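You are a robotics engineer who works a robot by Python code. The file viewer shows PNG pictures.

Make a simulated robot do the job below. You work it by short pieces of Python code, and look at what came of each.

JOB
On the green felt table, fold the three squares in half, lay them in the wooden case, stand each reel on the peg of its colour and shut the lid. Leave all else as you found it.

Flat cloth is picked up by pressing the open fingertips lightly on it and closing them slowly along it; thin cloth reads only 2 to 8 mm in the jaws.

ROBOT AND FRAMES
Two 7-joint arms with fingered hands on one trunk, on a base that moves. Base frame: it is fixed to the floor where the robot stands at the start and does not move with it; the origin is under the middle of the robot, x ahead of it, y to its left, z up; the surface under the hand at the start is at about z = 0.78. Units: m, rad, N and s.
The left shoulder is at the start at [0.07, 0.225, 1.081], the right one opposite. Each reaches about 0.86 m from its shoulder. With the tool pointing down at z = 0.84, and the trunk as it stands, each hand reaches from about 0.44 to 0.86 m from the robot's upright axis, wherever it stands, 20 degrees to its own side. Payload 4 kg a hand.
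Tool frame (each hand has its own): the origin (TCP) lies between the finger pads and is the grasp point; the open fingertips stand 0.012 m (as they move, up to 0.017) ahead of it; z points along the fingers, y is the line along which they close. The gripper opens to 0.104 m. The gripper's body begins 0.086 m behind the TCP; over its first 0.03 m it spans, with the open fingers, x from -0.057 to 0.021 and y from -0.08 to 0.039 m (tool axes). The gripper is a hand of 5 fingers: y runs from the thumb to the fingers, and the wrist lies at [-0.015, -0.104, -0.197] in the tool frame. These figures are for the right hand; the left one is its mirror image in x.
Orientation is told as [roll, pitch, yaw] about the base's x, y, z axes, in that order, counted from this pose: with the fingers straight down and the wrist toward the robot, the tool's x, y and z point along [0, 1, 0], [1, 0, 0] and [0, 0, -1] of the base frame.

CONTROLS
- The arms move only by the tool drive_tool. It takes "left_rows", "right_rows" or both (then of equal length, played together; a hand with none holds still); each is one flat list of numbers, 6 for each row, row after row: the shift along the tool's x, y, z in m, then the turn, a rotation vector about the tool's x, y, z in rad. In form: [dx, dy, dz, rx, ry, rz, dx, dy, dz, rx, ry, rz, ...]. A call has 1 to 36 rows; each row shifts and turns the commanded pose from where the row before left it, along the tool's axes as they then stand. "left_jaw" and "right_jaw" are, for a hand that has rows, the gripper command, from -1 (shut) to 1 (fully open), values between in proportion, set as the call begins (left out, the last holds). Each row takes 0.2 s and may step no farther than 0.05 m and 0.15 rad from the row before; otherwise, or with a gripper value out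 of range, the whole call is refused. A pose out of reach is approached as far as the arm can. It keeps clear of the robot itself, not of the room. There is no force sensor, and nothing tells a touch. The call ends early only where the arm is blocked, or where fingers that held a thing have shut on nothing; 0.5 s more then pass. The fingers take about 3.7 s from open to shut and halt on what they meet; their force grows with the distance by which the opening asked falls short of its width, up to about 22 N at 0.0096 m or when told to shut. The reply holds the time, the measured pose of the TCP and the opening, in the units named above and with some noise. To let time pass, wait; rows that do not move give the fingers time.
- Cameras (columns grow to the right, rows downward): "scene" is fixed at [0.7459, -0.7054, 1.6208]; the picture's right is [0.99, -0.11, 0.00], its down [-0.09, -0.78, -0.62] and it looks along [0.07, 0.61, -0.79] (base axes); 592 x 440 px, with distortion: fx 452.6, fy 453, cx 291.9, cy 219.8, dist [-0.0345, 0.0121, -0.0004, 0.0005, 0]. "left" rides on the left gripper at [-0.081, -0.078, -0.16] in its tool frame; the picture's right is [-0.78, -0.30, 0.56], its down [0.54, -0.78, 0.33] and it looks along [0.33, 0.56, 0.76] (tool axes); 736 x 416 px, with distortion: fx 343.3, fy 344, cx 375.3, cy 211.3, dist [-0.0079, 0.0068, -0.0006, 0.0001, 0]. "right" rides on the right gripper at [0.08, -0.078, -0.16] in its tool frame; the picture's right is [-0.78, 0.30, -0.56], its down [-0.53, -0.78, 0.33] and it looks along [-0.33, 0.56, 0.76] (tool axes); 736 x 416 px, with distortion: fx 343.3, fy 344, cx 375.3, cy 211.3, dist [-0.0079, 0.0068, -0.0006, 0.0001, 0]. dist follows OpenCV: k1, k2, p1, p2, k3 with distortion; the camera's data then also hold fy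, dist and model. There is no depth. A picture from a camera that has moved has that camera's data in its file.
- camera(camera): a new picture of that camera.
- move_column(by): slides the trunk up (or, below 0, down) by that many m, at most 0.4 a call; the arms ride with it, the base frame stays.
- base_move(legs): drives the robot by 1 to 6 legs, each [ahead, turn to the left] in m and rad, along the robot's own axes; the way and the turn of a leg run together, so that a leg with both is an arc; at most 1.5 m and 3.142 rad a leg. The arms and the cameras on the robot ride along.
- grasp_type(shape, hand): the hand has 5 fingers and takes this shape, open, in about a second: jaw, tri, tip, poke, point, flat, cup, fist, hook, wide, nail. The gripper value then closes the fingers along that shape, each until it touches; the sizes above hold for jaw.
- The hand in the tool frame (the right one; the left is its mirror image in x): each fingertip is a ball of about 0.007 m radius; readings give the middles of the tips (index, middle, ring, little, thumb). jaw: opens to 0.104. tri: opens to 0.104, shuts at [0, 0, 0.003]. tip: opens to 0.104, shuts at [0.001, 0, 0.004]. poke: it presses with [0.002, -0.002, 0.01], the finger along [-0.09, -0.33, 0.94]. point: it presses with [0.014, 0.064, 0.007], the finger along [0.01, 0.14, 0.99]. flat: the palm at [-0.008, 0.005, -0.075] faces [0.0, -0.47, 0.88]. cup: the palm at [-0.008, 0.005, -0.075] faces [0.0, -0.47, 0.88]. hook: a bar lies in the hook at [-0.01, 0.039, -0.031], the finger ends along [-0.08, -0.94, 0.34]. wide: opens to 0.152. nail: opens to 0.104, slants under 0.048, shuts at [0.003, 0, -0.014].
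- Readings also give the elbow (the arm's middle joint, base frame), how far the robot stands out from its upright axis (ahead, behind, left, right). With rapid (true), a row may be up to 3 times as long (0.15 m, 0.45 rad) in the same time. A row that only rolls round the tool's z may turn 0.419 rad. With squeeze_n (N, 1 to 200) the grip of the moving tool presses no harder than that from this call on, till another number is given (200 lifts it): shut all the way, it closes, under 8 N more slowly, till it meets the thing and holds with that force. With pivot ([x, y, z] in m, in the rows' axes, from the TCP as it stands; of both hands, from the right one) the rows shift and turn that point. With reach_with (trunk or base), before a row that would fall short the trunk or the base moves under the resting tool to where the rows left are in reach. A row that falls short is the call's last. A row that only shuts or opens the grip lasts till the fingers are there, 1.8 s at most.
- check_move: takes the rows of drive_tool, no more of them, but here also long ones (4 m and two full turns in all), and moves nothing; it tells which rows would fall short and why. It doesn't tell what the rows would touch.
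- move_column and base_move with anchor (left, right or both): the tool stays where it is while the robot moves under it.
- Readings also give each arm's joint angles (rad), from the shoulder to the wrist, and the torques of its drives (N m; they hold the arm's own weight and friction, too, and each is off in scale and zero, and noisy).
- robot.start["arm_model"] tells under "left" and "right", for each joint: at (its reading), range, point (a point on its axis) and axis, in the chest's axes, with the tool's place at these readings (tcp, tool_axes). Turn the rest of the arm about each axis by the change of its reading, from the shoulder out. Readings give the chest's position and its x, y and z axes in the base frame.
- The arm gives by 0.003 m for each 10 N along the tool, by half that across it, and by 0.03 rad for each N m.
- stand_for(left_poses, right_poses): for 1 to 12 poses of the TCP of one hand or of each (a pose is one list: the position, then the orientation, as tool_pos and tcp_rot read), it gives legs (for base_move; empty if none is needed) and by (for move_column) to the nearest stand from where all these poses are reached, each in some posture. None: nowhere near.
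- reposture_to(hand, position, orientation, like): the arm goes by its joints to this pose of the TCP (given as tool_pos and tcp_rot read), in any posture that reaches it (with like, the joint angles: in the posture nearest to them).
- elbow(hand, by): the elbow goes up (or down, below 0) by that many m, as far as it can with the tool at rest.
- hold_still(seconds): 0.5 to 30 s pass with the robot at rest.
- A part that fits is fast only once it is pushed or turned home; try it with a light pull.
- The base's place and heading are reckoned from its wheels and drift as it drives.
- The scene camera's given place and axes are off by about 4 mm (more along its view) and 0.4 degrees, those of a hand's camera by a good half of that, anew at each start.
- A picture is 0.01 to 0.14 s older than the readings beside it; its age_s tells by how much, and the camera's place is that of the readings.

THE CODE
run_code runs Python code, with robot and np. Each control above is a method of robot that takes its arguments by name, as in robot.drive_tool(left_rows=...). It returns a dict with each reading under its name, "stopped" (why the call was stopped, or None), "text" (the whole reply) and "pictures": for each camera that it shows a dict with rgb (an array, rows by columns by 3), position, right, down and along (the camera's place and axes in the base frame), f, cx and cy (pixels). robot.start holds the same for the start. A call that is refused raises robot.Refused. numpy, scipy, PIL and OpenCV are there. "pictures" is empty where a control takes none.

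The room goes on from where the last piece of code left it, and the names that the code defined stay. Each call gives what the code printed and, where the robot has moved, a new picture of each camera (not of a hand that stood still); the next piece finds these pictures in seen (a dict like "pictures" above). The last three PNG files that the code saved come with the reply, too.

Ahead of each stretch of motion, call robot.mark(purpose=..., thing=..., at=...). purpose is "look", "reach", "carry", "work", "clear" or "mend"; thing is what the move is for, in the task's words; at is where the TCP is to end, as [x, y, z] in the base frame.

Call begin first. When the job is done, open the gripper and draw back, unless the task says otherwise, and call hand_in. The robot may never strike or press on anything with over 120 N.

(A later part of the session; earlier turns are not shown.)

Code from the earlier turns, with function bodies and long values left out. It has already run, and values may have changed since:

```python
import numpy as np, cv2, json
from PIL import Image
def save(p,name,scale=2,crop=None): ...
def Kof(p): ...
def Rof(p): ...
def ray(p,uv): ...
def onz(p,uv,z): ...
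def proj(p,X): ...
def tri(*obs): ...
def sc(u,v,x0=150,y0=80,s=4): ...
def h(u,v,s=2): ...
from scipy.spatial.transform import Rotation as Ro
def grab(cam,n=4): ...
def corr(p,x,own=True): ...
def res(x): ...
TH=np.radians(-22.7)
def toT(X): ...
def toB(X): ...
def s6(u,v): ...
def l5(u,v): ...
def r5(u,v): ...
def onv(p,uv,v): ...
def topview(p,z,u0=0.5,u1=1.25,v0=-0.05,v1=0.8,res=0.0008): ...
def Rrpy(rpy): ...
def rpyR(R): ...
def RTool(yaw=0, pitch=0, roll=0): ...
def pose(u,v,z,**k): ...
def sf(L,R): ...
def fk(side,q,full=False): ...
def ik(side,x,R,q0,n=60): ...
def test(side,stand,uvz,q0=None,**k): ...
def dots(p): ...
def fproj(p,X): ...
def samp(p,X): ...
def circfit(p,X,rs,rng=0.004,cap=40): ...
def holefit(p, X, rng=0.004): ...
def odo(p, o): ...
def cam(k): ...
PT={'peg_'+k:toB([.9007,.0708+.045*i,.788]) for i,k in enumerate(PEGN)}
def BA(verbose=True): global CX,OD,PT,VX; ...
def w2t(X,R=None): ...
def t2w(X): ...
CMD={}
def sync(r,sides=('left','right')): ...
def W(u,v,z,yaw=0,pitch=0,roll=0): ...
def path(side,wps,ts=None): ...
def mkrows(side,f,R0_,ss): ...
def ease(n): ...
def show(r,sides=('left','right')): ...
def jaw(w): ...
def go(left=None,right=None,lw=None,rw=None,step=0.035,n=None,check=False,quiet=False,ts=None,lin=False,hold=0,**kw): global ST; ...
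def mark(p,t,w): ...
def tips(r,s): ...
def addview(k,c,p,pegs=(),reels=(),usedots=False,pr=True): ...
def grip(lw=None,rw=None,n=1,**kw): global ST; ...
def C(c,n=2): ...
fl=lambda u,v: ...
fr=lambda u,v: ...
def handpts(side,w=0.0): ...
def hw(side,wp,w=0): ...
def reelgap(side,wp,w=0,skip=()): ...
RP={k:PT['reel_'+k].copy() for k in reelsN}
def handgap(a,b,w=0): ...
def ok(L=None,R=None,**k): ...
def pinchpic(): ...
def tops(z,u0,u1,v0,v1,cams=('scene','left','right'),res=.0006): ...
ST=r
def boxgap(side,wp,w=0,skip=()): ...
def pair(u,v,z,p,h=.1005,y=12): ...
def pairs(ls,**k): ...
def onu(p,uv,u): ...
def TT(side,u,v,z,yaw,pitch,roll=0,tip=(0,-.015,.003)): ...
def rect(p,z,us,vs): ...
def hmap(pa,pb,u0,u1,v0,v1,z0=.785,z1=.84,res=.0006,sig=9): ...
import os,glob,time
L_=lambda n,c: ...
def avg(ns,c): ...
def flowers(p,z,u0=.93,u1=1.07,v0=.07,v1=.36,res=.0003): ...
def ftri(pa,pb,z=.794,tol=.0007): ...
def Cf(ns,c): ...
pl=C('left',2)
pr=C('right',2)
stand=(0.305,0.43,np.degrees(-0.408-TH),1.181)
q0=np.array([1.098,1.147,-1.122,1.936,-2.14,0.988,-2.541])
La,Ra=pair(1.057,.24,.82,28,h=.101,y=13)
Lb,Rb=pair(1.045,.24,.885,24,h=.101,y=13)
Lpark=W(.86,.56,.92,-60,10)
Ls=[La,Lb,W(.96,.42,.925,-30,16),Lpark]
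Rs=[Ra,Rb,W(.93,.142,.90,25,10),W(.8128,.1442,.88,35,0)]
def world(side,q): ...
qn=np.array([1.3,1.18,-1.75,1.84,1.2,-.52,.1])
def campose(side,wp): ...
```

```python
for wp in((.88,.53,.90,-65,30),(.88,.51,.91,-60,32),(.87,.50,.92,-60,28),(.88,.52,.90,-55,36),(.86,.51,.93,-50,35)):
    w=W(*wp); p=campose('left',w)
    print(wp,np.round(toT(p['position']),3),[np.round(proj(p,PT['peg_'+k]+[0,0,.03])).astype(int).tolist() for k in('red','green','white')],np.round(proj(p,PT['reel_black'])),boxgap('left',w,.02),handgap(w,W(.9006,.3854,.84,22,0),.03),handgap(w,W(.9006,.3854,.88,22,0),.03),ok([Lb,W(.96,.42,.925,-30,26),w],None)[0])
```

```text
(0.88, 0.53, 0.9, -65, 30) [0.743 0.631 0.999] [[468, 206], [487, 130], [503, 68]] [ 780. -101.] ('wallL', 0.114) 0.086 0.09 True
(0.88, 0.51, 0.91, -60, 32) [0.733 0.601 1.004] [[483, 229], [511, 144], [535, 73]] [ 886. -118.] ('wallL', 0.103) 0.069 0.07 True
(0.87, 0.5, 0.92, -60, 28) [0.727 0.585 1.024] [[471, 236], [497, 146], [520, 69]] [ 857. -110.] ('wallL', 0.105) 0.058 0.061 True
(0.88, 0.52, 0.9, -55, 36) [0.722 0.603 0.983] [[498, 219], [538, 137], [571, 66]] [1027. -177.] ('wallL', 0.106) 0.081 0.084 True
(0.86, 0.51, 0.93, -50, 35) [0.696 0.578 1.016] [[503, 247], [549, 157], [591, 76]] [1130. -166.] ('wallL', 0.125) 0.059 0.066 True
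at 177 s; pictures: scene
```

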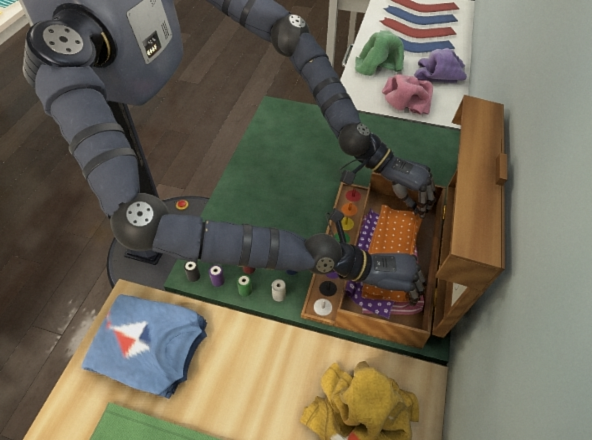

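```python
La,Ra=pair(1.057,.24,.819,28,h=.101,y=13)
Lb,Rb=pair(1.047,.24,.885,25,h=.101,y=13)
Lpark=W(.88,.52,.905,-55,32)
Ls=[Lb,W(.965,.43,.92,-32,28),Lpark]; Rs=[Rb,W(.93,.142,.90,18,11),W(.8128,.1442,.875,22,0)]
assert ok([La]+Ls,[Ra]+Rs)[0]
mark('carry','orange square',La)
go([La],[Ra],n=3,quiet=True)
mark('clear','orange square',Lb)
grip(.018,.018,n=1)
mark('reach','blue reel',Rs[-1])
go(Ls,Rs,n=14)
ps=C('scene',8); pl=C('left',4); pr=C('right',4)
save(ps,'a.png',6,(320,180,450,340))
```

```text
left t 180.1 at [1.0578 0.3409 0.8196] err [ 0.8 -0.1  0.6] rot [0.002 0.    0.003] w 0.0182 q [1.147, -0.077, -1.597, 0.714, 0.031, -0.599, 1.482] el [0.68 0.6  1.05]
right t 180.1 at [1.0574 0.138  0.8189] err [ 0.4 -1.  -0.1] rot [-0.004  0.005  0.006] w 0.0189 q [0.97, 0.682, -1.22, 1.038, -2.351, 0.187, -2.71] el [ 0.6  -0.    1.03]
left t 183.4 at [0.8793 0.5205 0.9052] err [-0.7  0.5  0.2] rot [-0.007  0.005  0.002] w 0.0182 q [1.395, 0.918, -1.852, 1.765, 0.342, 0.051, 1.018] el [0.59 0.89 1.14]
right t 183.4 at [0.812  0.1425 0.8756] err [-0.8 -1.7  0.6] rot [-0.002  0.005  0.007] w 0.0189 q [1.056, 1.229, -1.311, 1.981, -2.094, 0.84, -2.672] el [ 0.49 -0.11  1.12]
at 183 s; pictures: scene, right, left, a.png
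```

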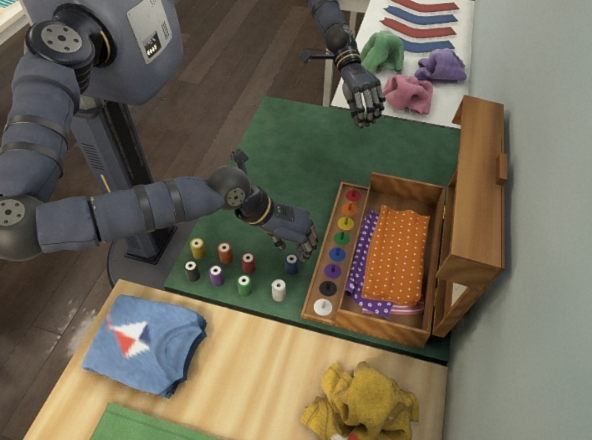

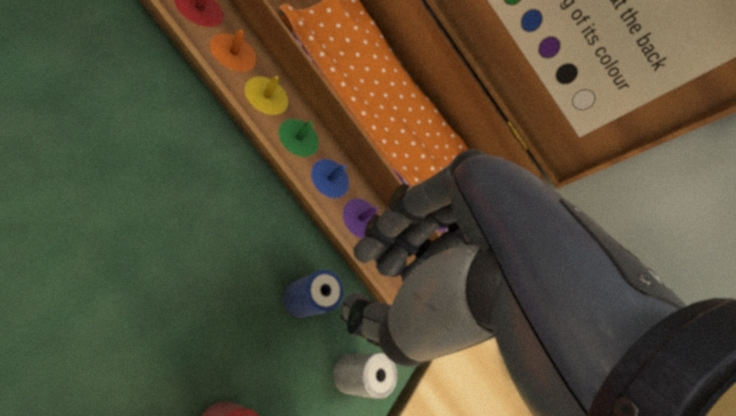

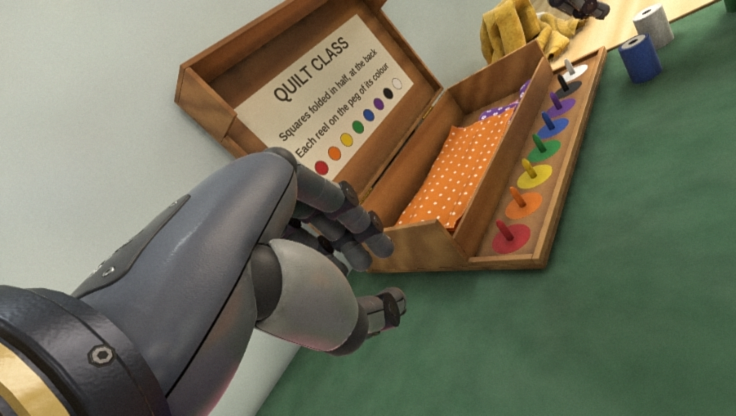

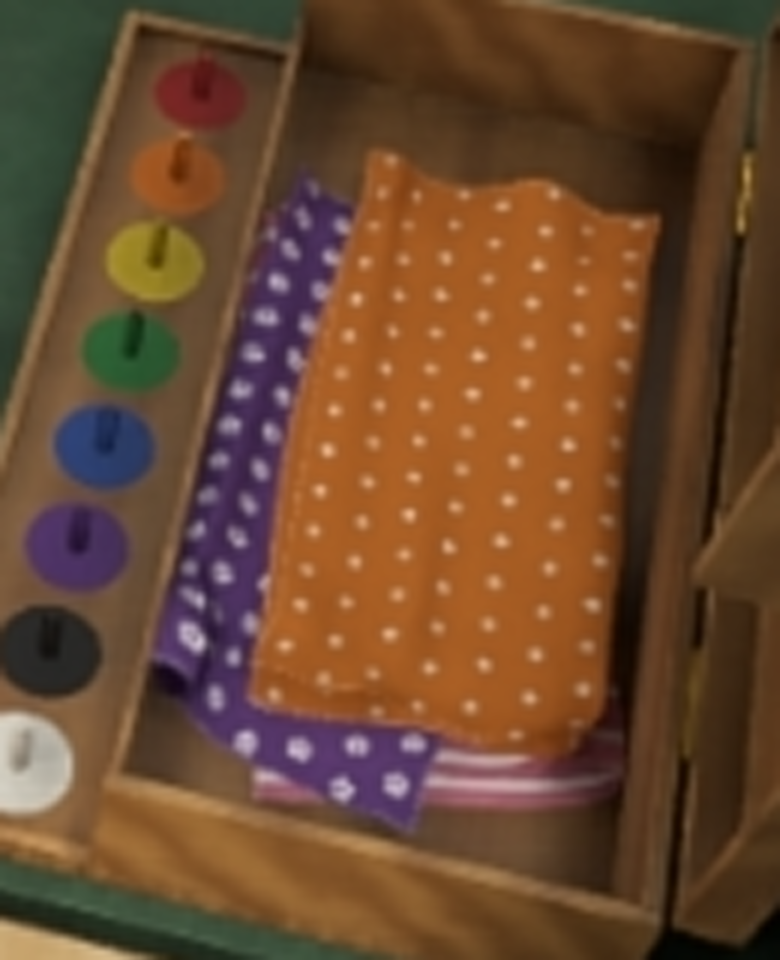

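```python
pr=C('right',8); pl=C('left',6)
for k in('blue','white'):
    X,s=holefit(pr,PT['reel_'+k]); print(k,np.round((toT(X)-toT(PT['reel_'+k]))*1000,1),round(s))
for nm,p in(('r',pr),('l',pl),('s',ps)):
  for k in('red','orange','yellow','green','blue'):
    X,b=circfit(p,PT['peg_'+k],[.018,.0185,.019]); print(nm,k,np.round((toT(X)-toT(PT['peg_'+k]))*1000,1)[:2],b[0],end=' | ')
  print()
mark('reach','blue reel',W(.8128,.1442,.819,22,0))
r=robot.grasp_type(shape='tri',hand='right'); ST=r
print(r['right_fingertips'],r['right_gripper_width'],r['time_s'])
```

```text
blue [-0.5  0.1  0. ] 126
white [-0.4  0.2  0. ] 165
r red [0.  0.4] 0.019 | r orange [-0.2  0.1] 0.019 | r yellow [-0.2  0.1] 0.019 | r green [-0.3  0.2] 0.0185 | r blue [-0.4  0.2] 0.0185 | 
l red [-0.1  1.1] 0.019 | l orange [-0.2  0.9] 0.019 | l yellow [-0.3  1.2] 0.019 | l green [-0.2  1.6] 0.019 | l blue [-0.7  1.4] 0.0185 | 
s red [ 0.  -0.3] 0.0185 | s orange [-0.3  0.2] 0.019 | s yellow [-0.2 -0. ] 0.019 | s green [-0.1 -0.2] 0.0185 | s blue [ 0.1 -0.1] 0.0185 | 
[[0.0093, 0.0542, 0.0034], [-0.0092, 0.0576, 0.0049], [-0.0247, -0.0072, -0.0484], [-0.0361, -0.0091, -0.0561], [0.0002, -0.0587, 0.0018]] 0.0964 184.3
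at 184 s; pictures: scene, right
```

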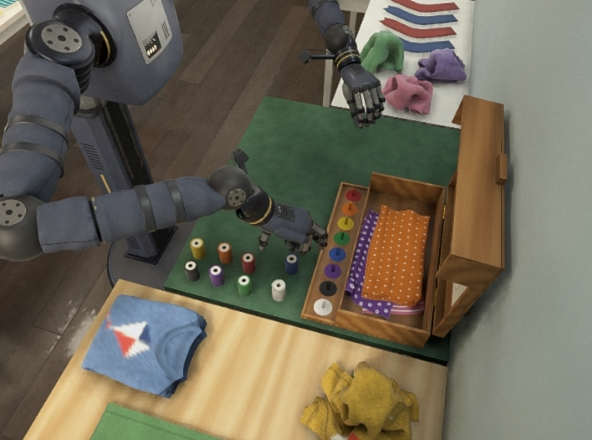

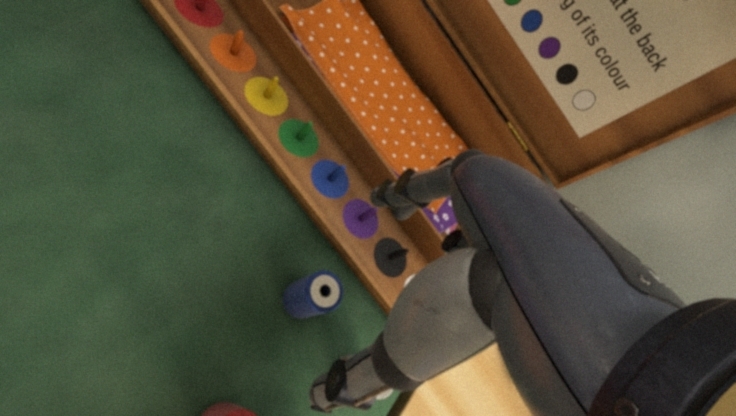

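```python
YAW=22
def tc(r=None):  # measured TCP, table frame
    r=r or ST; return toT(t2w(np.array(r['right_tool_pos'])))
OFF=np.array([.0008,.0015,-.0005])
def WR(u,v,z,yaw=YAW): return W(u+OFF[0],v+OFF[1],z+OFF[2],yaw,0)
c=toT(PT['reel_blue'])+[-.0004,.0001,0]
g=WR(c[0]-.0008,c[1]-.0003,.819)
go(None,[g],rw=.042,n=9,squeeze_n=8)
print(np.round(tc()-c,4)); print(np.round(tips(ST,'right')[[0,1,4]]-c,4), np.round(np.linalg.norm((tips(ST,'right')[[0,1,4]]-c)[:,:2],axis=1),4)); print(ST['right_fingertips'])
```

```text
right t 188.4 at [0.8123 0.1444 0.8191] err [-0.1 -1.1  0.6] rot [0.    0.007 0.007] w 0.0419 q [0.955, 1.176, -1.347, 1.906, -2.215, 0.733, -2.634] el [ 0.49 -0.1   1.1 ]
[-0.0001  0.0001 -0.0045]
[[ 0.0221  0.0197 -0.008 ]
 [ 0.0292  0.002  -0.0089]
 [-0.0267 -0.0107 -0.0071]] [0.0296 0.0293 0.0288]
[[0.0097, 0.028, 0.0033], [-0.0094, 0.0279, 0.0042], [-0.0253, -0.0071, -0.0546], [-0.0362, -0.0083, -0.0611], [0.0002, -0.0287, 0.0028]]
at 188 s; pictures: scene, right
```

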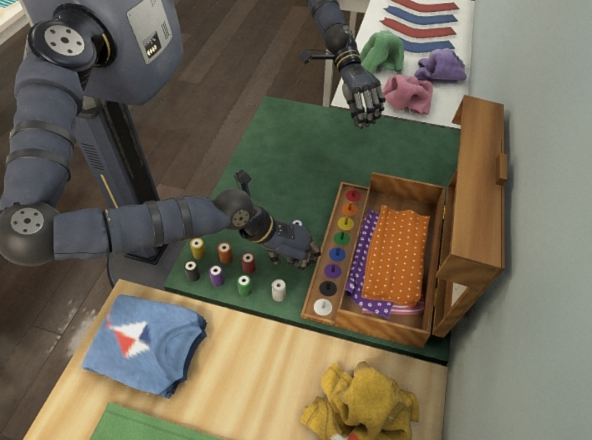

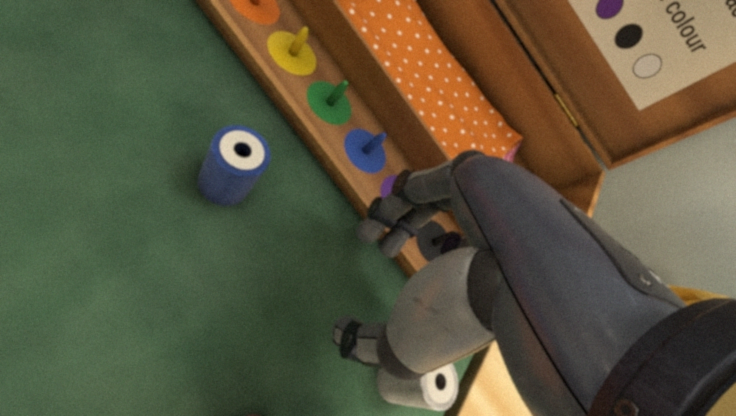

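```python
print(ST['text'])
pr=C('right',6); pl=C('left',4); ps=C('scene',6)
print(np.round(toT(onz(pr,(241,150),.8236)),4))
save(pl,'a.png',3,(480,0,736,200)); save(ps,'b.png',5,(170,170,370,320))
```

```text
time_s: 188.4
left_tool_pos: [1.0118, 0.1314, 0.905]
left_tcp_rot: [-0.007, -0.562, -1.349]
left_gripper_width: 0.0182
left_shape: jaw
left_fingertips: [[-0.0058, 0.0171, 0.0043], [0.0113, 0.016, 0.0037], [0.0273, 0.0162, -0.0001], [0.0437, 0.0178, -0.0118], [0.0005, -0.0172, 0.0028]]
left_joint angles: [1.396, 0.916, -1.854, 1.765, 0.342, 0.049, 1.019]
left_joint torques: [13.7, 2.23, 8.67, 1.09, -0.06, 0.59, 0.07]
left_elbow: [0.893, 0.595, 1.137]
right_tool_pos: [0.8048, -0.189, 0.8191]
right_tcp_rot: [0.0, 0.007, -0.005]
right_gripper_width: 0.0419
right_shape: tri
right_fingertips: [[0.0097, 0.028, 0.0033], [-0.0094, 0.0279, 0.0042], [-0.0253, -0.0071, -0.0546], [-0.0362, -0.0083, -0.0611], [0.0002, -0.0287, 0.0028]]
right_joint angles: [0.955, 1.176, -1.347, 1.906, -2.215, 0.733, -2.634]
right_joint torques: [11.87, 4.85, 7.15, 2.03, -0.36, -0.7, 0.0]
right_elbow: [0.413, -0.285, 1.101]
right joints allow a turn about the tool's z of: [5.934, -0.175]
trunk travel left (down, up): [-0.676, 0.264]
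robot x, y, heading: [0.4459, 0.2694, -0.408]
stands out: [0.63, 0.27, 0.55, 0.59]
chest position: [0.4456, 0.2703, 1.1806]
chest axes: [[0.9179, -0.3968, -0.0002], [0.3968, 0.9179, 0.0001], [0.0001, -0.0001, 1.0]]
[0.7974 0.2371 0.8236]
at 188 s; pictures: a.png, b.png
```

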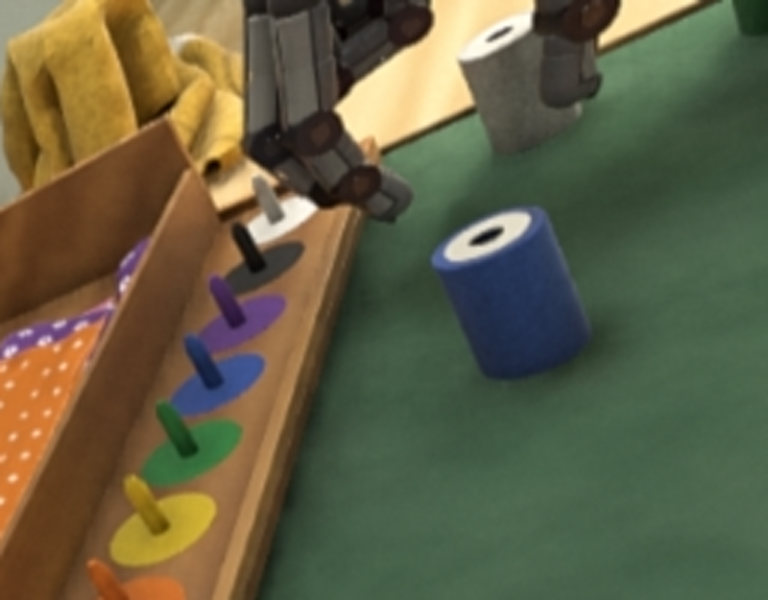

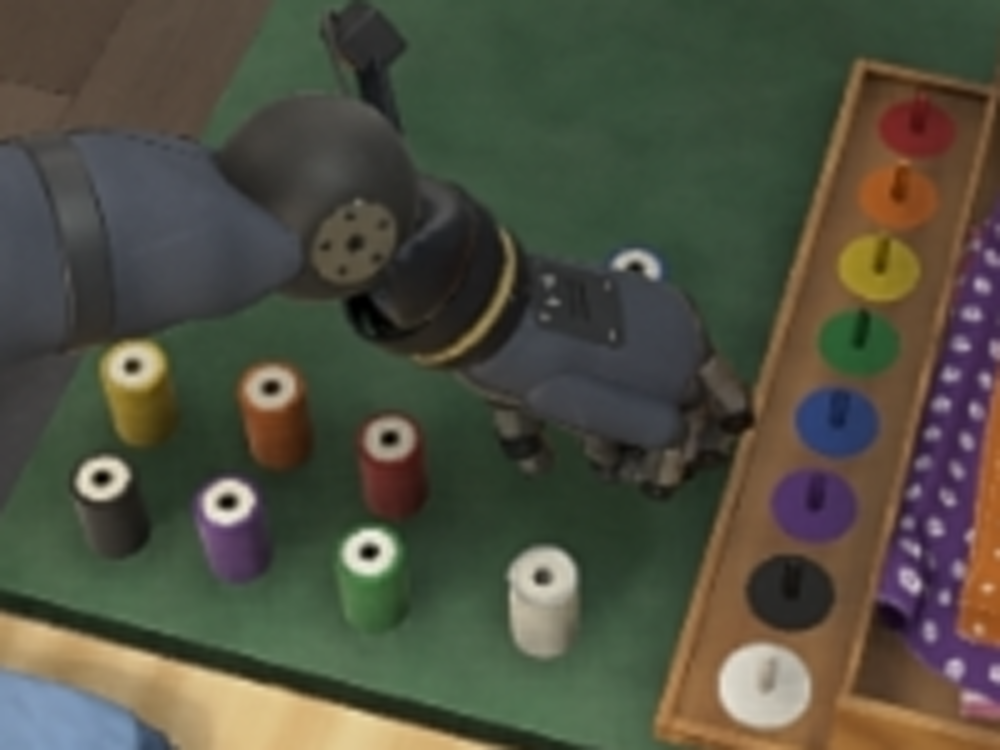

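```python
keep=CMD['right']; CMD['right']=Rs[-1]
p_=path('right',[g]); o=mkrows('right',p_[0],p_[1],ease(9)); print(np.round(o[0],4)); CMD['right']=keep
print(jaw(.042),ST['stopped'],[k for k in ST.keys()])
fs=sorted(glob.glob('pics/*.png'))[-40:]; print([os.path.basename(f) for f in fs])
```

```text
[[ 0.0001  0.      0.0031  0.      0.     -0.    ]
 [ 0.0001  0.      0.0061  0.      0.      0.    ]
 [ 0.0002  0.      0.0076  0.      0.      0.    ]
 [ 0.0002  0.      0.0076  0.      0.      0.    ]
 [ 0.0002  0.      0.0076  0.      0.      0.    ]
 [ 0.0002  0.      0.0076  0.      0.      0.    ]
 [ 0.0002  0.      0.0076  0.      0.      0.    ]
 [ 0.0001  0.      0.0061  0.      0.      0.    ]
 [ 0.0001  0.      0.0031  0.      0.      0.    ]]
-0.19230769230769218 None ['stopped', 'text', 'time_s', 'left_tool_pos', 'left_tcp_rot', 'left_gripper_width', 'left_shape', 'left_fingertips', 'left_joint angles', 'left_joint torques', 'left_elbow', 'right_tool_pos', 'right_tcp_rot', 'right_gripper_width', 'right_shape', 'right_fingertips', 'right_joint angles', 'right_joint torques', 'right_elbow', "right joints allow a turn about the tool's z of", 'trunk travel left (down, up)', 'robot x, y, heading', 'stands out', 'chest position', 'chest axes', 'pictures']
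['790_right.png', '791_left.png', '791_right.png', '791_scene.png', '792_right.png', '793_right.png', '794_right.png', '795_right.png', '796_right.png', '797_right.png', '798_right.png', '799_right.png', '800_left.png', '801_left.png', '802_left.png', '803_left.png', '804_left.png', '805_left.png', '807_left.png', '807_right.png', '807_scene.png', '809_left.png', '809_right.png', '809_scene.png', '810_right.png', '811_right.png', '812_right.png', '813_right.png', '814_right.png', '815_right.png', '816_left.png', '817_left.png', '818_left.png', '819_left.png', '820_scene.png', '821_scene.png', '822_scene.png', '823_scene.png', '824_scene.png', '825_scene.png']
at 188 s; pictures: none, as the robot has not moved
```

```python
X,s=holefit(pr,onz(pr,(241,150),.8236)); print(np.round(toT(X),4),s)
X2,s=holefit(ps,X); print(np.round(toT(X2),4),s)
X3,s=holefit(pl,X); print(np.round(toT(X3),4),s)
print(np.round(toT(tri((pr,proj(pr,X)),(pl,proj(pl,X3)))[0]),4))
PT['reel_blue']=X; RP['blue']=X
for k in('white','red','green','orange','purple','yellow','black'):
    Y,s=holefit(ps,PT['reel_'+k]); print(k,np.round((toT(Y)-toT(PT['reel_'+k]))*1000,1)[:2],end='; ')
c=toT(X); yv=np.array([np.cos(np.radians(YAW)),np.sin(np.radians(YAW)),0]); t_=c-.0006*yv
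OFF=np.array([.0003,.0011,-.0005])
g=WR(t_[0],t_[1],.819)
mark('mend','blue reel',g)
go(None,[WR(.808,.165,.843),WR(t_[0]+.001,t_[1]-.008,.847),g],n=8)
print(np.round(tc()-c,4)); print(np.round(np.linalg.norm((tips(ST,'right')[[0,1,4]]-c)[:,:2],axis=1),4))
```

```text
[0.798  0.2371 0.8236] 183.8826880792869
[0.7986 0.2375 0.8236] 70.706674926691
[0.7987 0.2387 0.8236] 164.09663073459947
[0.7987 0.2374 0.8229]
white [-0.1 -0.1]; red [-0.  0.]; green [0.  0.2]; orange [0.  0.1]; purple [0.  0.2]; yellow [-0.  0.]; black [0.2 0. ]; right t 190.4 at [0.7969 0.2367 0.8191] err [-0.9 -1.3  0.6] rot [-0.002  0.005  0.008] w 0.0419 q [0.925, 0.997, -1.337, 2.021, -2.456, 0.939, -2.361] el [ 0.53 -0.07  1.07]
[-0.0011 -0.0004 -0.0045]
[0.0285 0.0283 0.0299]
at 190 s; pictures: scene, right
```

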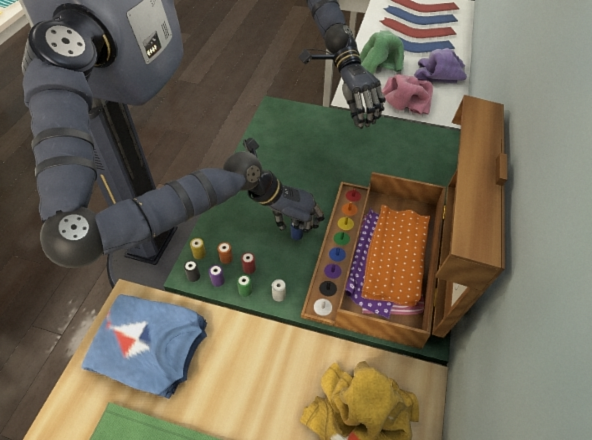

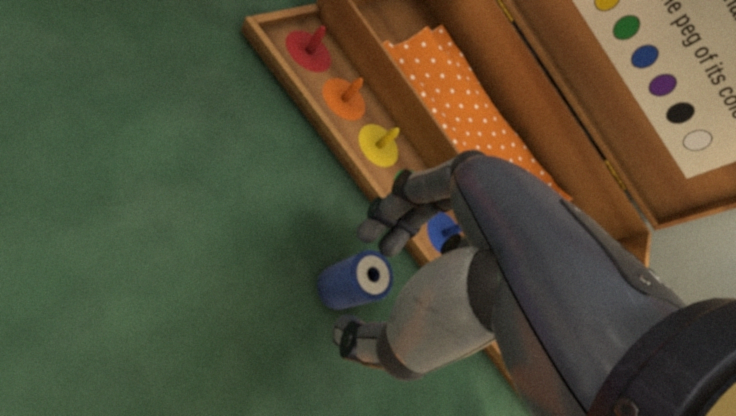

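```python
mark('reach','blue reel',g)
grip(None,0,n=1,squeeze_n=6)
print(ST['right_fingertips'])
pr=C('right',4)
X,s=holefit(pr,PT['reel_blue']); print(np.round(toT(X),4),s, np.round(toT(X)-tc(),4))
print(np.round(np.linalg.norm((tips(ST,'right')[[0,1,4]]-toT(X))[:,:2],axis=1),4))
save(pr,'a.png',5,(280,190,460,360))
```

```text
right t 191.9 at [0.797  0.2364 0.819 ] err [-0.8 -1.6  0.5] rot [-0.002  0.005  0.007] w 0.0221 q [0.925, 0.997, -1.337, 2.021, -2.456, 0.939, -2.361] el [ 0.53 -0.07  1.07]
[[0.0086, 0.0176, 0.0037], [-0.0094, 0.0179, 0.0038], [-0.025, -0.0067, -0.0597], [-0.0359, -0.0087, -0.0657], [0.0002, -0.019, 0.0029]]
[0.7973 0.2377 0.8236] 116.2321337483275 [0.0003 0.0013 0.0046]
[0.0184 0.0201 0.0198]
at 192 s; pictures: scene, right, a.png
```

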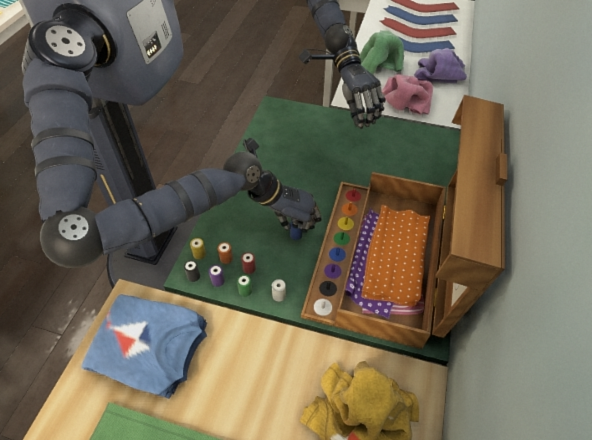

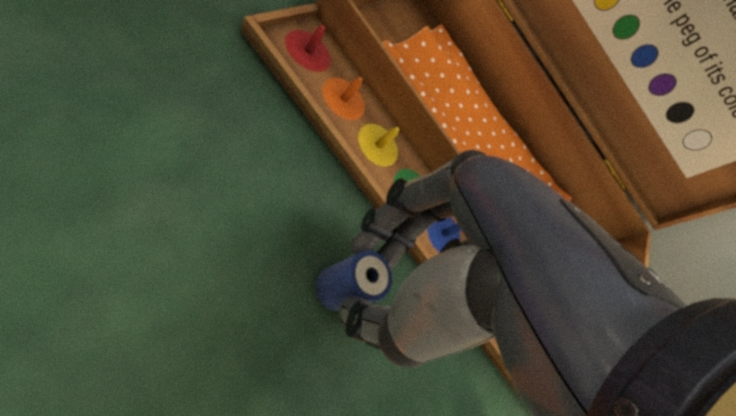

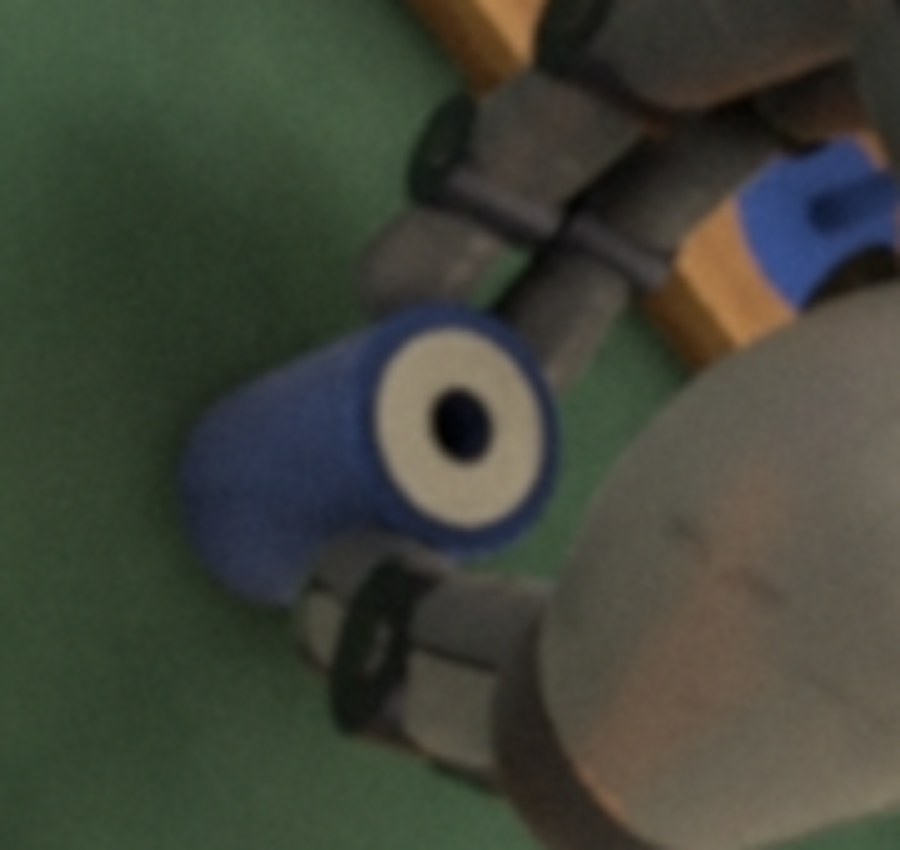

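```python
def rimfit(p,T,Hh=.045,r=.014,rng=.004,a0=-80,a1=35,show=None):
    # T: top centre (world). bottom centre from the near arc of the lower rim and the free side line
    T=np.array(T,float); B=T-[0,0,Hh]; d=p['position']-T; az=np.arctan2(d[1],d[0]); an=az+np.radians(np.linspace(a0,a1,40))
    E=np.stack([np.cos(an),np.sin(an),0*an],-1); dl=.9*np.linalg.norm(d)/p['f']
    asd=az-np.arccos(r/np.linalg.norm(d[:2])); es=np.array([np.cos(asd),np.sin(asd),0]); tt=np.linspace(.05,.6,14)[:,None]
    for step,n in((rng/5,5),(rng/20,5),(rng/80,4)):
        g=np.arange(-n,n+1)*step; G=np.stack(np.meshgrid(g,g,[0]),-1).reshape(-1,3); Cc=B+G
        P1=Cc[:,None]+E*r; P2=Cc[:,None]*(1-tt)+T*tt+es*r
        s=np.sqrt(np.linalg.norm(samp(p,P1+E*dl*1.2)-samp(p,P1-E*dl*1.2),axis=-1)).sum(1)+np.sqrt(np.linalg.norm(samp(p,P2+es*dl)-samp(p,P2-es*dl),axis=-1)).sum(1)
        B=Cc[s.argmax()]
    return B,s.max()/54
def overlay(p,T,B,peg=None,name='a.png',s=6,hw_=70,r=.014):
    c=proj(p,(T+B)/2).astype(int); x0=max(0,c[0]-hw_); y0=max(0,c[1]-hw_)
    im=cv2.resize(np.ascontiguousarray(p['rgb'][y0:y0+2*hw_,x0:x0+2*hw_]),None,fx=s,fy=s,interpolation=cv2.INTER_CUBIC)
    im=(255*(im/255.)**.7).astype('u1')
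    an=np.linspace(0,2*np.pi,36,endpoint=False); E=np.stack([np.cos(an),np.sin(an),0*an],-1)
    for Cn,rr,col in((T,r,(0,255,0)),(B,r,(255,255,0)))+(((peg,.0187,(255,0,255)),) if peg is not None else ()):
        for e in E:
            q=(proj(p,Cn+e*rr)-[x0,y0]+.5)*s-.5; cv2.circle(im,(int(round(q[0])),int(round(q[1]))),2,col,-1)
    if name: Image.fromarray(im).save(name)
    return im
pr=C('right',10); T,s=holefit(pr,PT['reel_blue'])
for r_ in(.0135,.014,.0145):
    B,s=rimfit(pr,T,r=r_); print(r_,np.round((toT(B)-toT(T))*1000,1),round(s,2),np.round((toT(circfit(pr,T,[r_],rng=.002)[0])-toT(T))*1000,1),circfit(pr,T,[r_],rng=.002)[1])
B,s=rimfit(pr,T); overlay(pr,T,B)
```

```text
0.0135 [  1.   -0.2 -45. ] 4.07 [1.7 2.6 0. ] (0.0135, np.float64(5.803877447814705))
0.014 [  1.2  -0.8 -45. ] 4.16 [-3.4  1.4  0. ] (0.014, np.float64(5.382497149741571))
0.0145 [  1.5  -1.4 -45. ] 4.2 [-3.4  1.4  0. ] (0.0145, np.float64(5.1671217654606645))
at 192 s; pictures: a.png
```

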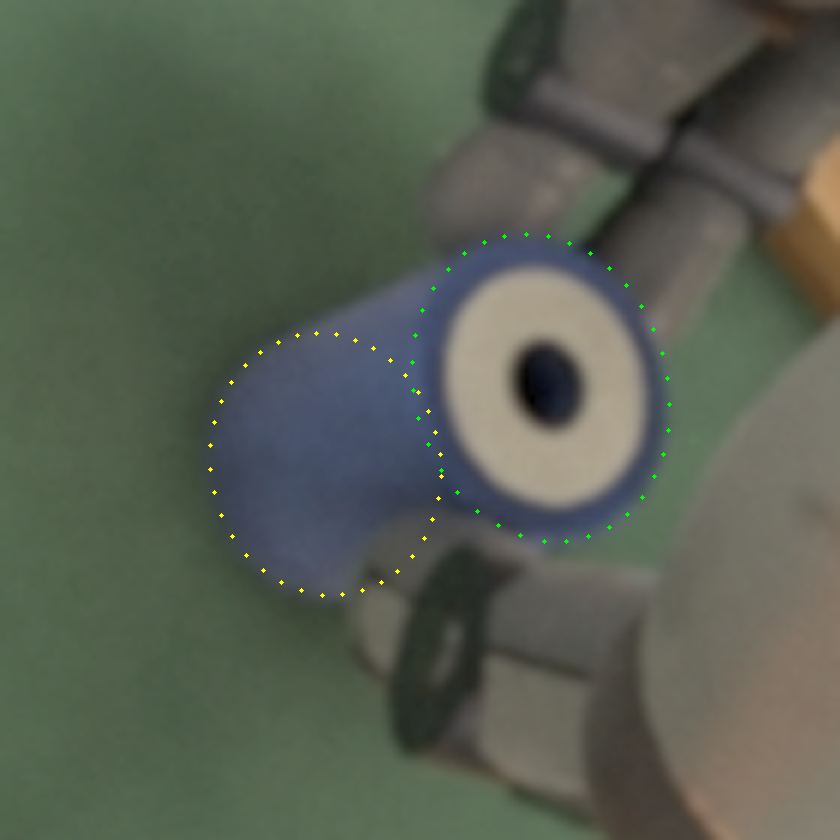

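```python
def labelfit(p,X,rng=.002):
    X=np.array(X,float); an=np.linspace(0,2*np.pi,48,endpoint=False); E=np.stack([np.cos(an),np.sin(an),0*an],-1); dl=1.3*np.linalg.norm(X-p['position'])/p['f']
    for step,n in((rng/5,5),(rng/20,5),(rng/80,4)):
        g=np.arange(-n,n+1)*step; G=np.stack(np.meshgrid(g,g,[0]),-1).reshape(-1,3); Cc=X+G; S_=[]
        rs=(.0105,.011,.0115)
        for r in rs: S_.append((samp(p,Cc[:,None]+E*(r-dl))-samp(p,Cc[:,None]+E*(r+dl))).mean((1,2)))
        S_=np.array(S_); i,j=np.unravel_index(S_.argmax(),S_.shape); X=Cc[j]
    return X,(rs[i],round(S_[i,j]))
fr=[int(os.path.basename(f)[:3]) for f in sorted(glob.glob('pics/*_right.png'))]; print(fr[-20:])
for n_ in fr[-18:-12]:
    p=Cf([n_],'right'); T,s=labelfit(p,PT['reel_blue']); B,s2=rimfit(p,T); print(n_,np.round(toT(T),4),s,np.round((toT(B)-toT(T))*1000,1)[:2],np.round((toT(holefit(p,T)[0])-toT(T))*1000,1)[:2])
T,s=labelfit(pr,PT['reel_blue']); B,s2=rimfit(pr,T); print(np.round(toT(T),4),s,np.round((toT(B)-toT(T))*1000,1)[:2])
```

```text
[812, 813, 814, 815, 827, 829, 830, 831, 832, 833, 834, 835, 836, 837, 838, 839, 840, 841, 842, 843]
814 [0.7981 0.2371 0.8236] (0.0105, 89) [1.1 1. ] [-0.1 -0. ]
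815 [0.7981 0.2371 0.8236] (0.0105, 88) [1.1 1. ] [-0.1  0. ]
827 [0.7983 0.2375 0.8236] (0.0105, 59) [ 1.4 -0.2] [-0.2  0.1]
829 [0.7973 0.2376 0.8236] (0.0105, 54) [ 1.2 -0.6] [-0.1  0.2]
830 [0.7975 0.2376 0.8236] (0.011, 57) [ 1.5 -0.5] [-0.2  0.2]
831 [0.7975 0.2376 0.8236] (0.011, 63) [ 0.7 -0.6] [-0.2  0.1]
[0.7973 0.2376 0.8236] (0.0105, 57) [ 1.2 -0.6]
at 192 s; pictures: none, as the robot has not moved
```

```python
PEGS=['red','orange','yellow','green','blue','purple','black','white']; done=[]
OFF=np.array([.0008,.0014,-.0005])
def inhand(p):
    t=tc(); T,s=labelfit(p,toB(t+[.0002,.001,.0046]),.003); B,s2=rimfit(p,T)
    d=(T-p['position'])*[1,1,0]; B0=B-.0014*d/np.linalg.norm(d)
    return T,B,B0,s,s2
def measure(k,pic=True):
    global pr,pl
    pr=C('right',8); T,B,B0,s,s2=inhand(pr); ds=[]
    for j in PEGS:
        if j in done or j==k: continue
        uv=proj(pr,PT['peg_'+j])
        if not(25<uv[0]<400 and 25<uv[1]<255) or (uv[0]>335 and uv[1]>170): continue
        X,b=circfit(pr,PT['peg_'+j],[.0185,.019],rng=.003); ds.append(toT(X)-toT(PT['peg_'+j])); print('   disc',j,np.round(ds[-1][:2]*1000,1),round(b[1],1),end='')
    d=np.median(ds,0) if ds else np.array([-.0003,.0002,0])
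    peg=toT(PT['peg_'+k])+d; e=(peg-toT(B0))*[1,1,0]
    print('\n top-tcp',np.round((toT(T)-tc())*1000,1),s,'tilt',np.round((toT(B0)-toT(T))*1000,1)[:2],round(s2,1),'-> peg-bottom',np.round(e[:2]*1000,1),'peg-top',np.round((peg-toT(T))[:2]*1000,1))
    if pic:
        pl=C('left',4); a=overlay(pr,T,B,toB(peg),None,5,70); b=overlay(pl,T,B0,toB(peg),None,7,50)
        Image.fromarray(np.hstack([a,np.pad(b,((0,700-b.shape[0]),(0,0),(0,0)))])).save('a.png')
    return e,(peg-toT(T))*[1,1,0]
def carry(k,zc=.888,ib=(.0001,.0009),n=None):
    global HOV
    a=toT(t2w(CMD['right'][0]))-OFF; p=toT(PT['peg_'+k])+[-.0003-ib[0],.0002-ib[1],0]; d=p-a
    HOV=np.array([p[0],p[1],.8585])
    ws=[WR(a[0]+.03*d[0],a[1]+.03*d[1],(a[2]+zc)/2+.012),WR(a[0]+.3*d[0],a[1]+.3*d[1],zc),WR(a[0]+.85*d[0],a[1]+.85*d[1],zc-.003),WR(*HOV)]
    mark('carry',k+' reel',WR(p[0],p[1],.829)); return go(None,ws,n=n,step=.03)
carry('blue',zc=.872)
e,et=measure('blue')
```

```text
right t 193.9 at [0.9005 0.2051 0.8586] err [-0.5 -1.3  0.6] rot [-0.002  0.005  0.008] w 0.0212 q [1.11, 0.888, -1.312, 1.667, -2.131, 0.901, -2.691] el [ 0.57 -0.05  1.09]
   disc red [ 0.1 -0.1] 5.4   disc orange [-0.1 -0.1] 5.4   disc yellow [-0.1  0.1] 7.1   disc green [-0.3  0.1] 6.0
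 top-tcp [-0.   1.1  4.6] (0.0105, 51) tilt [-0.3  0.1] 4.8 -> peg-bottom [ 0.4 -0.6] peg-top [ 0.  -0.5]
at 194 s; pictures: scene, right, a.png
```

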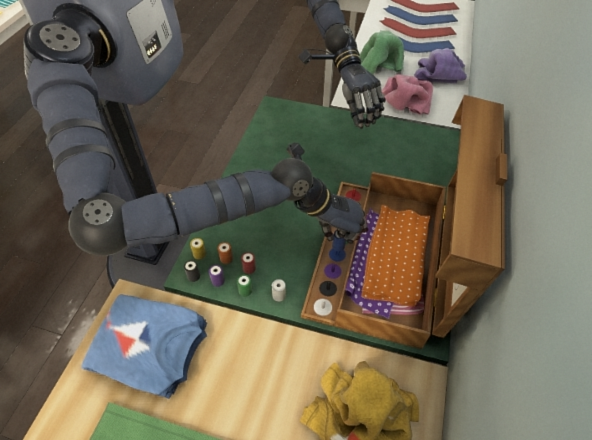

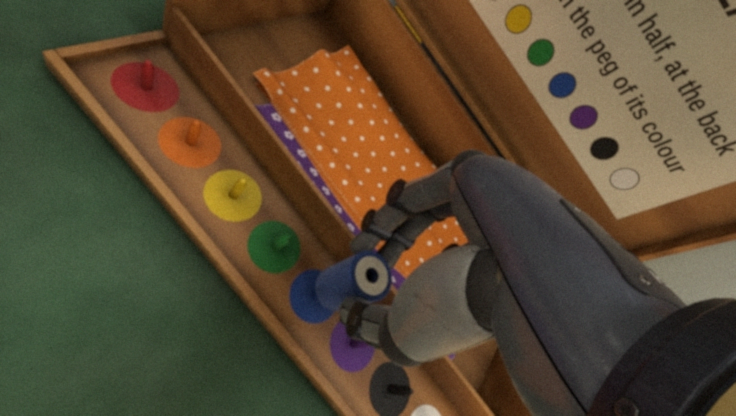

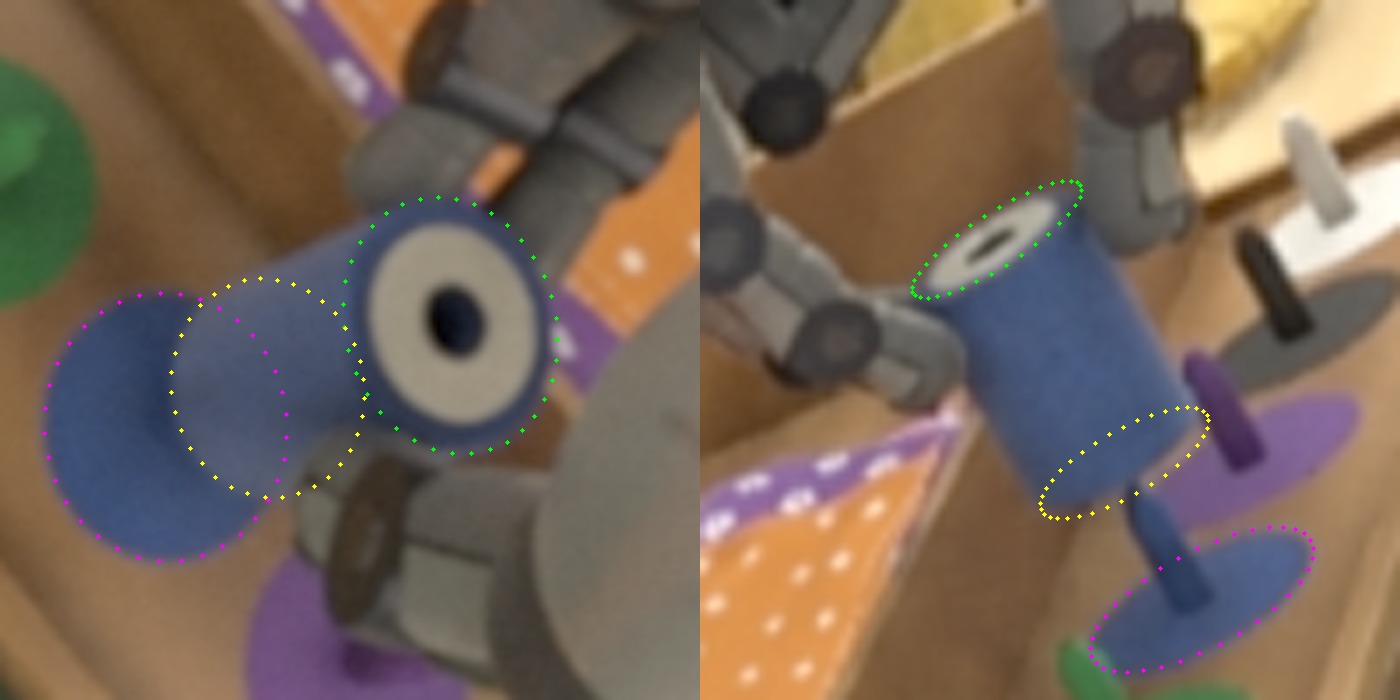

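```python
ZS=.8283
def insert(k,e,n=6):
    global SEAT,pr,pl
    SEAT=np.array([HOV[0]+e[0],HOV[1]+e[1],ZS])
    go(None,[WR(SEAT[0],SEAT[1],.855),WR(*SEAT)],n=n,ts=[0,.2,1])
    pr=C('right',6); T,B,B0,s,s2=inhand(pr); peg=toT(PT['peg_'+k])
    print(' top-tcp',np.round((toT(T)-tc())*1000,1),s,'tilt',np.round((toT(B0)-toT(T))*1000,1)[:2],'peg-top',np.round((peg-toT(T))*1000,1))
    pl=C('left',4); a=overlay(pr,T,B,toB(peg),None,5,70); b=overlay(pl,T,B0,toB(peg),None,7,50)
    Image.fromarray(np.hstack([a,np.pad(b,((0,700-b.shape[0]),(0,0),(0,0)))])).save('a.png')
    return np.linalg.norm((peg-toT(T))[:2])
insert('blue',[-.0001,-.0005])
```

```text
right t 195.4 at [0.9006 0.2045 0.828 ] err [-0.4 -1.4  0.2] rot [-0.002  0.005  0.008] w 0.0212 q [1.061, 0.869, -1.328, 1.627, -2.169, 0.841, -2.69] el [ 0.57 -0.05  1.07]
 top-tcp [-0.   1.1  4.6] (0.0105, 51) tilt [-5.8  2.1] peg-top [  0.1   0.  -44. ]
at 195 s; pictures: scene, right, a.png
```

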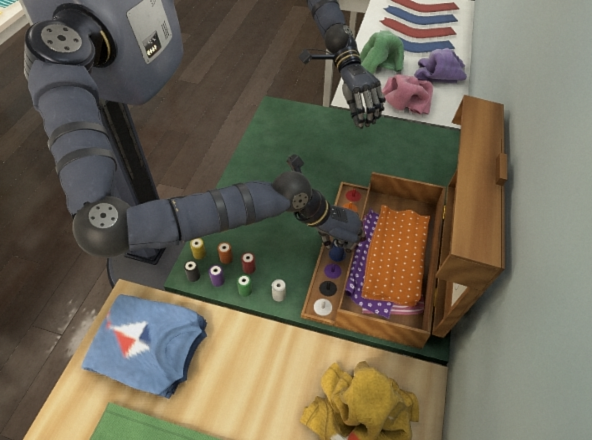

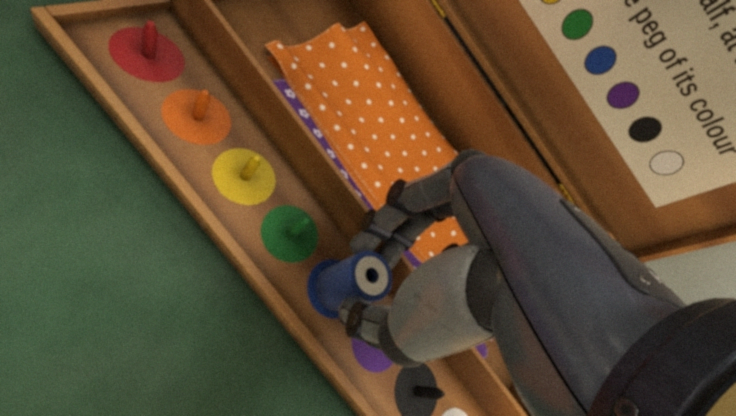

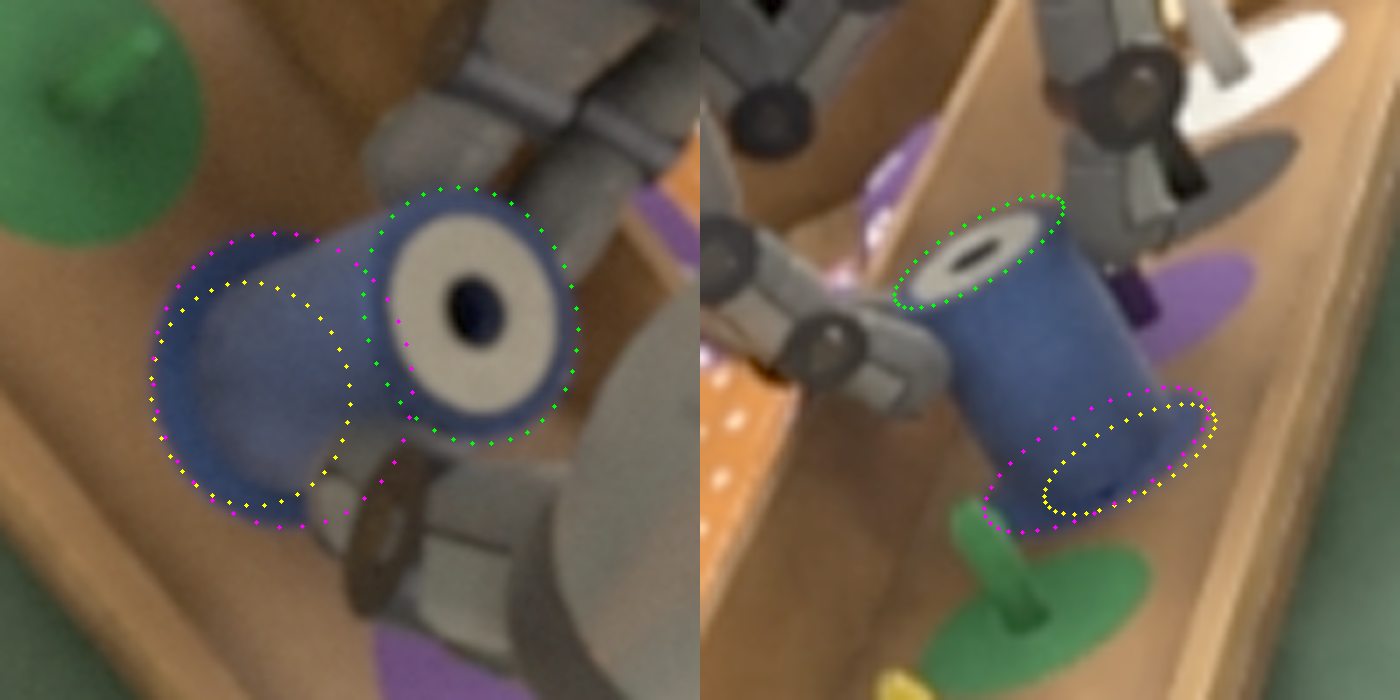

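```python
pl=C('left',8); ps=C('scene',8)
x0,y0,s=480,20,6
im=cv2.resize(np.ascontiguousarray(pl['rgb'][y0:y0+140,x0:x0+130]),None,fx=s,fy=s,interpolation=cv2.INTER_CUBIC); im=(255*(im/255.)**.65).astype('u1')
P0=t2w(np.array(ST['right_tool_pos'])); R0=Rrpy(ST['right_tcp_rot'])
for xx,col in((-.027,(255,255,0)),):
  for zz in(-.01,-.02,-.03,-.04):
    for yy in np.arange(-.02,.061,.01):
        q=(proj(pl,P0+R0@np.array([xx,yy,zz]))-[x0,y0]+.5)*s-.5; cv2.circle(im,(int(q[0]),int(q[1])),3,col,-1)
    cv2.putText(im,'%.2f'%zz,(int(q[0])-50,int(q[1])),0,.5,col,1)
for t in ST['right_fingertips']:
    q=(proj(pl,P0+R0@np.array(t))-[x0,y0]+.5)*s-.5; cv2.circle(im,(int(q[0]),int(q[1])),4,(255,0,0),-1)
Image.fromarray(im).save('a.png'); save(ps,'b.png',8,(300,200,380,280))
```

```text
at 195 s; pictures: a.png, b.png
```

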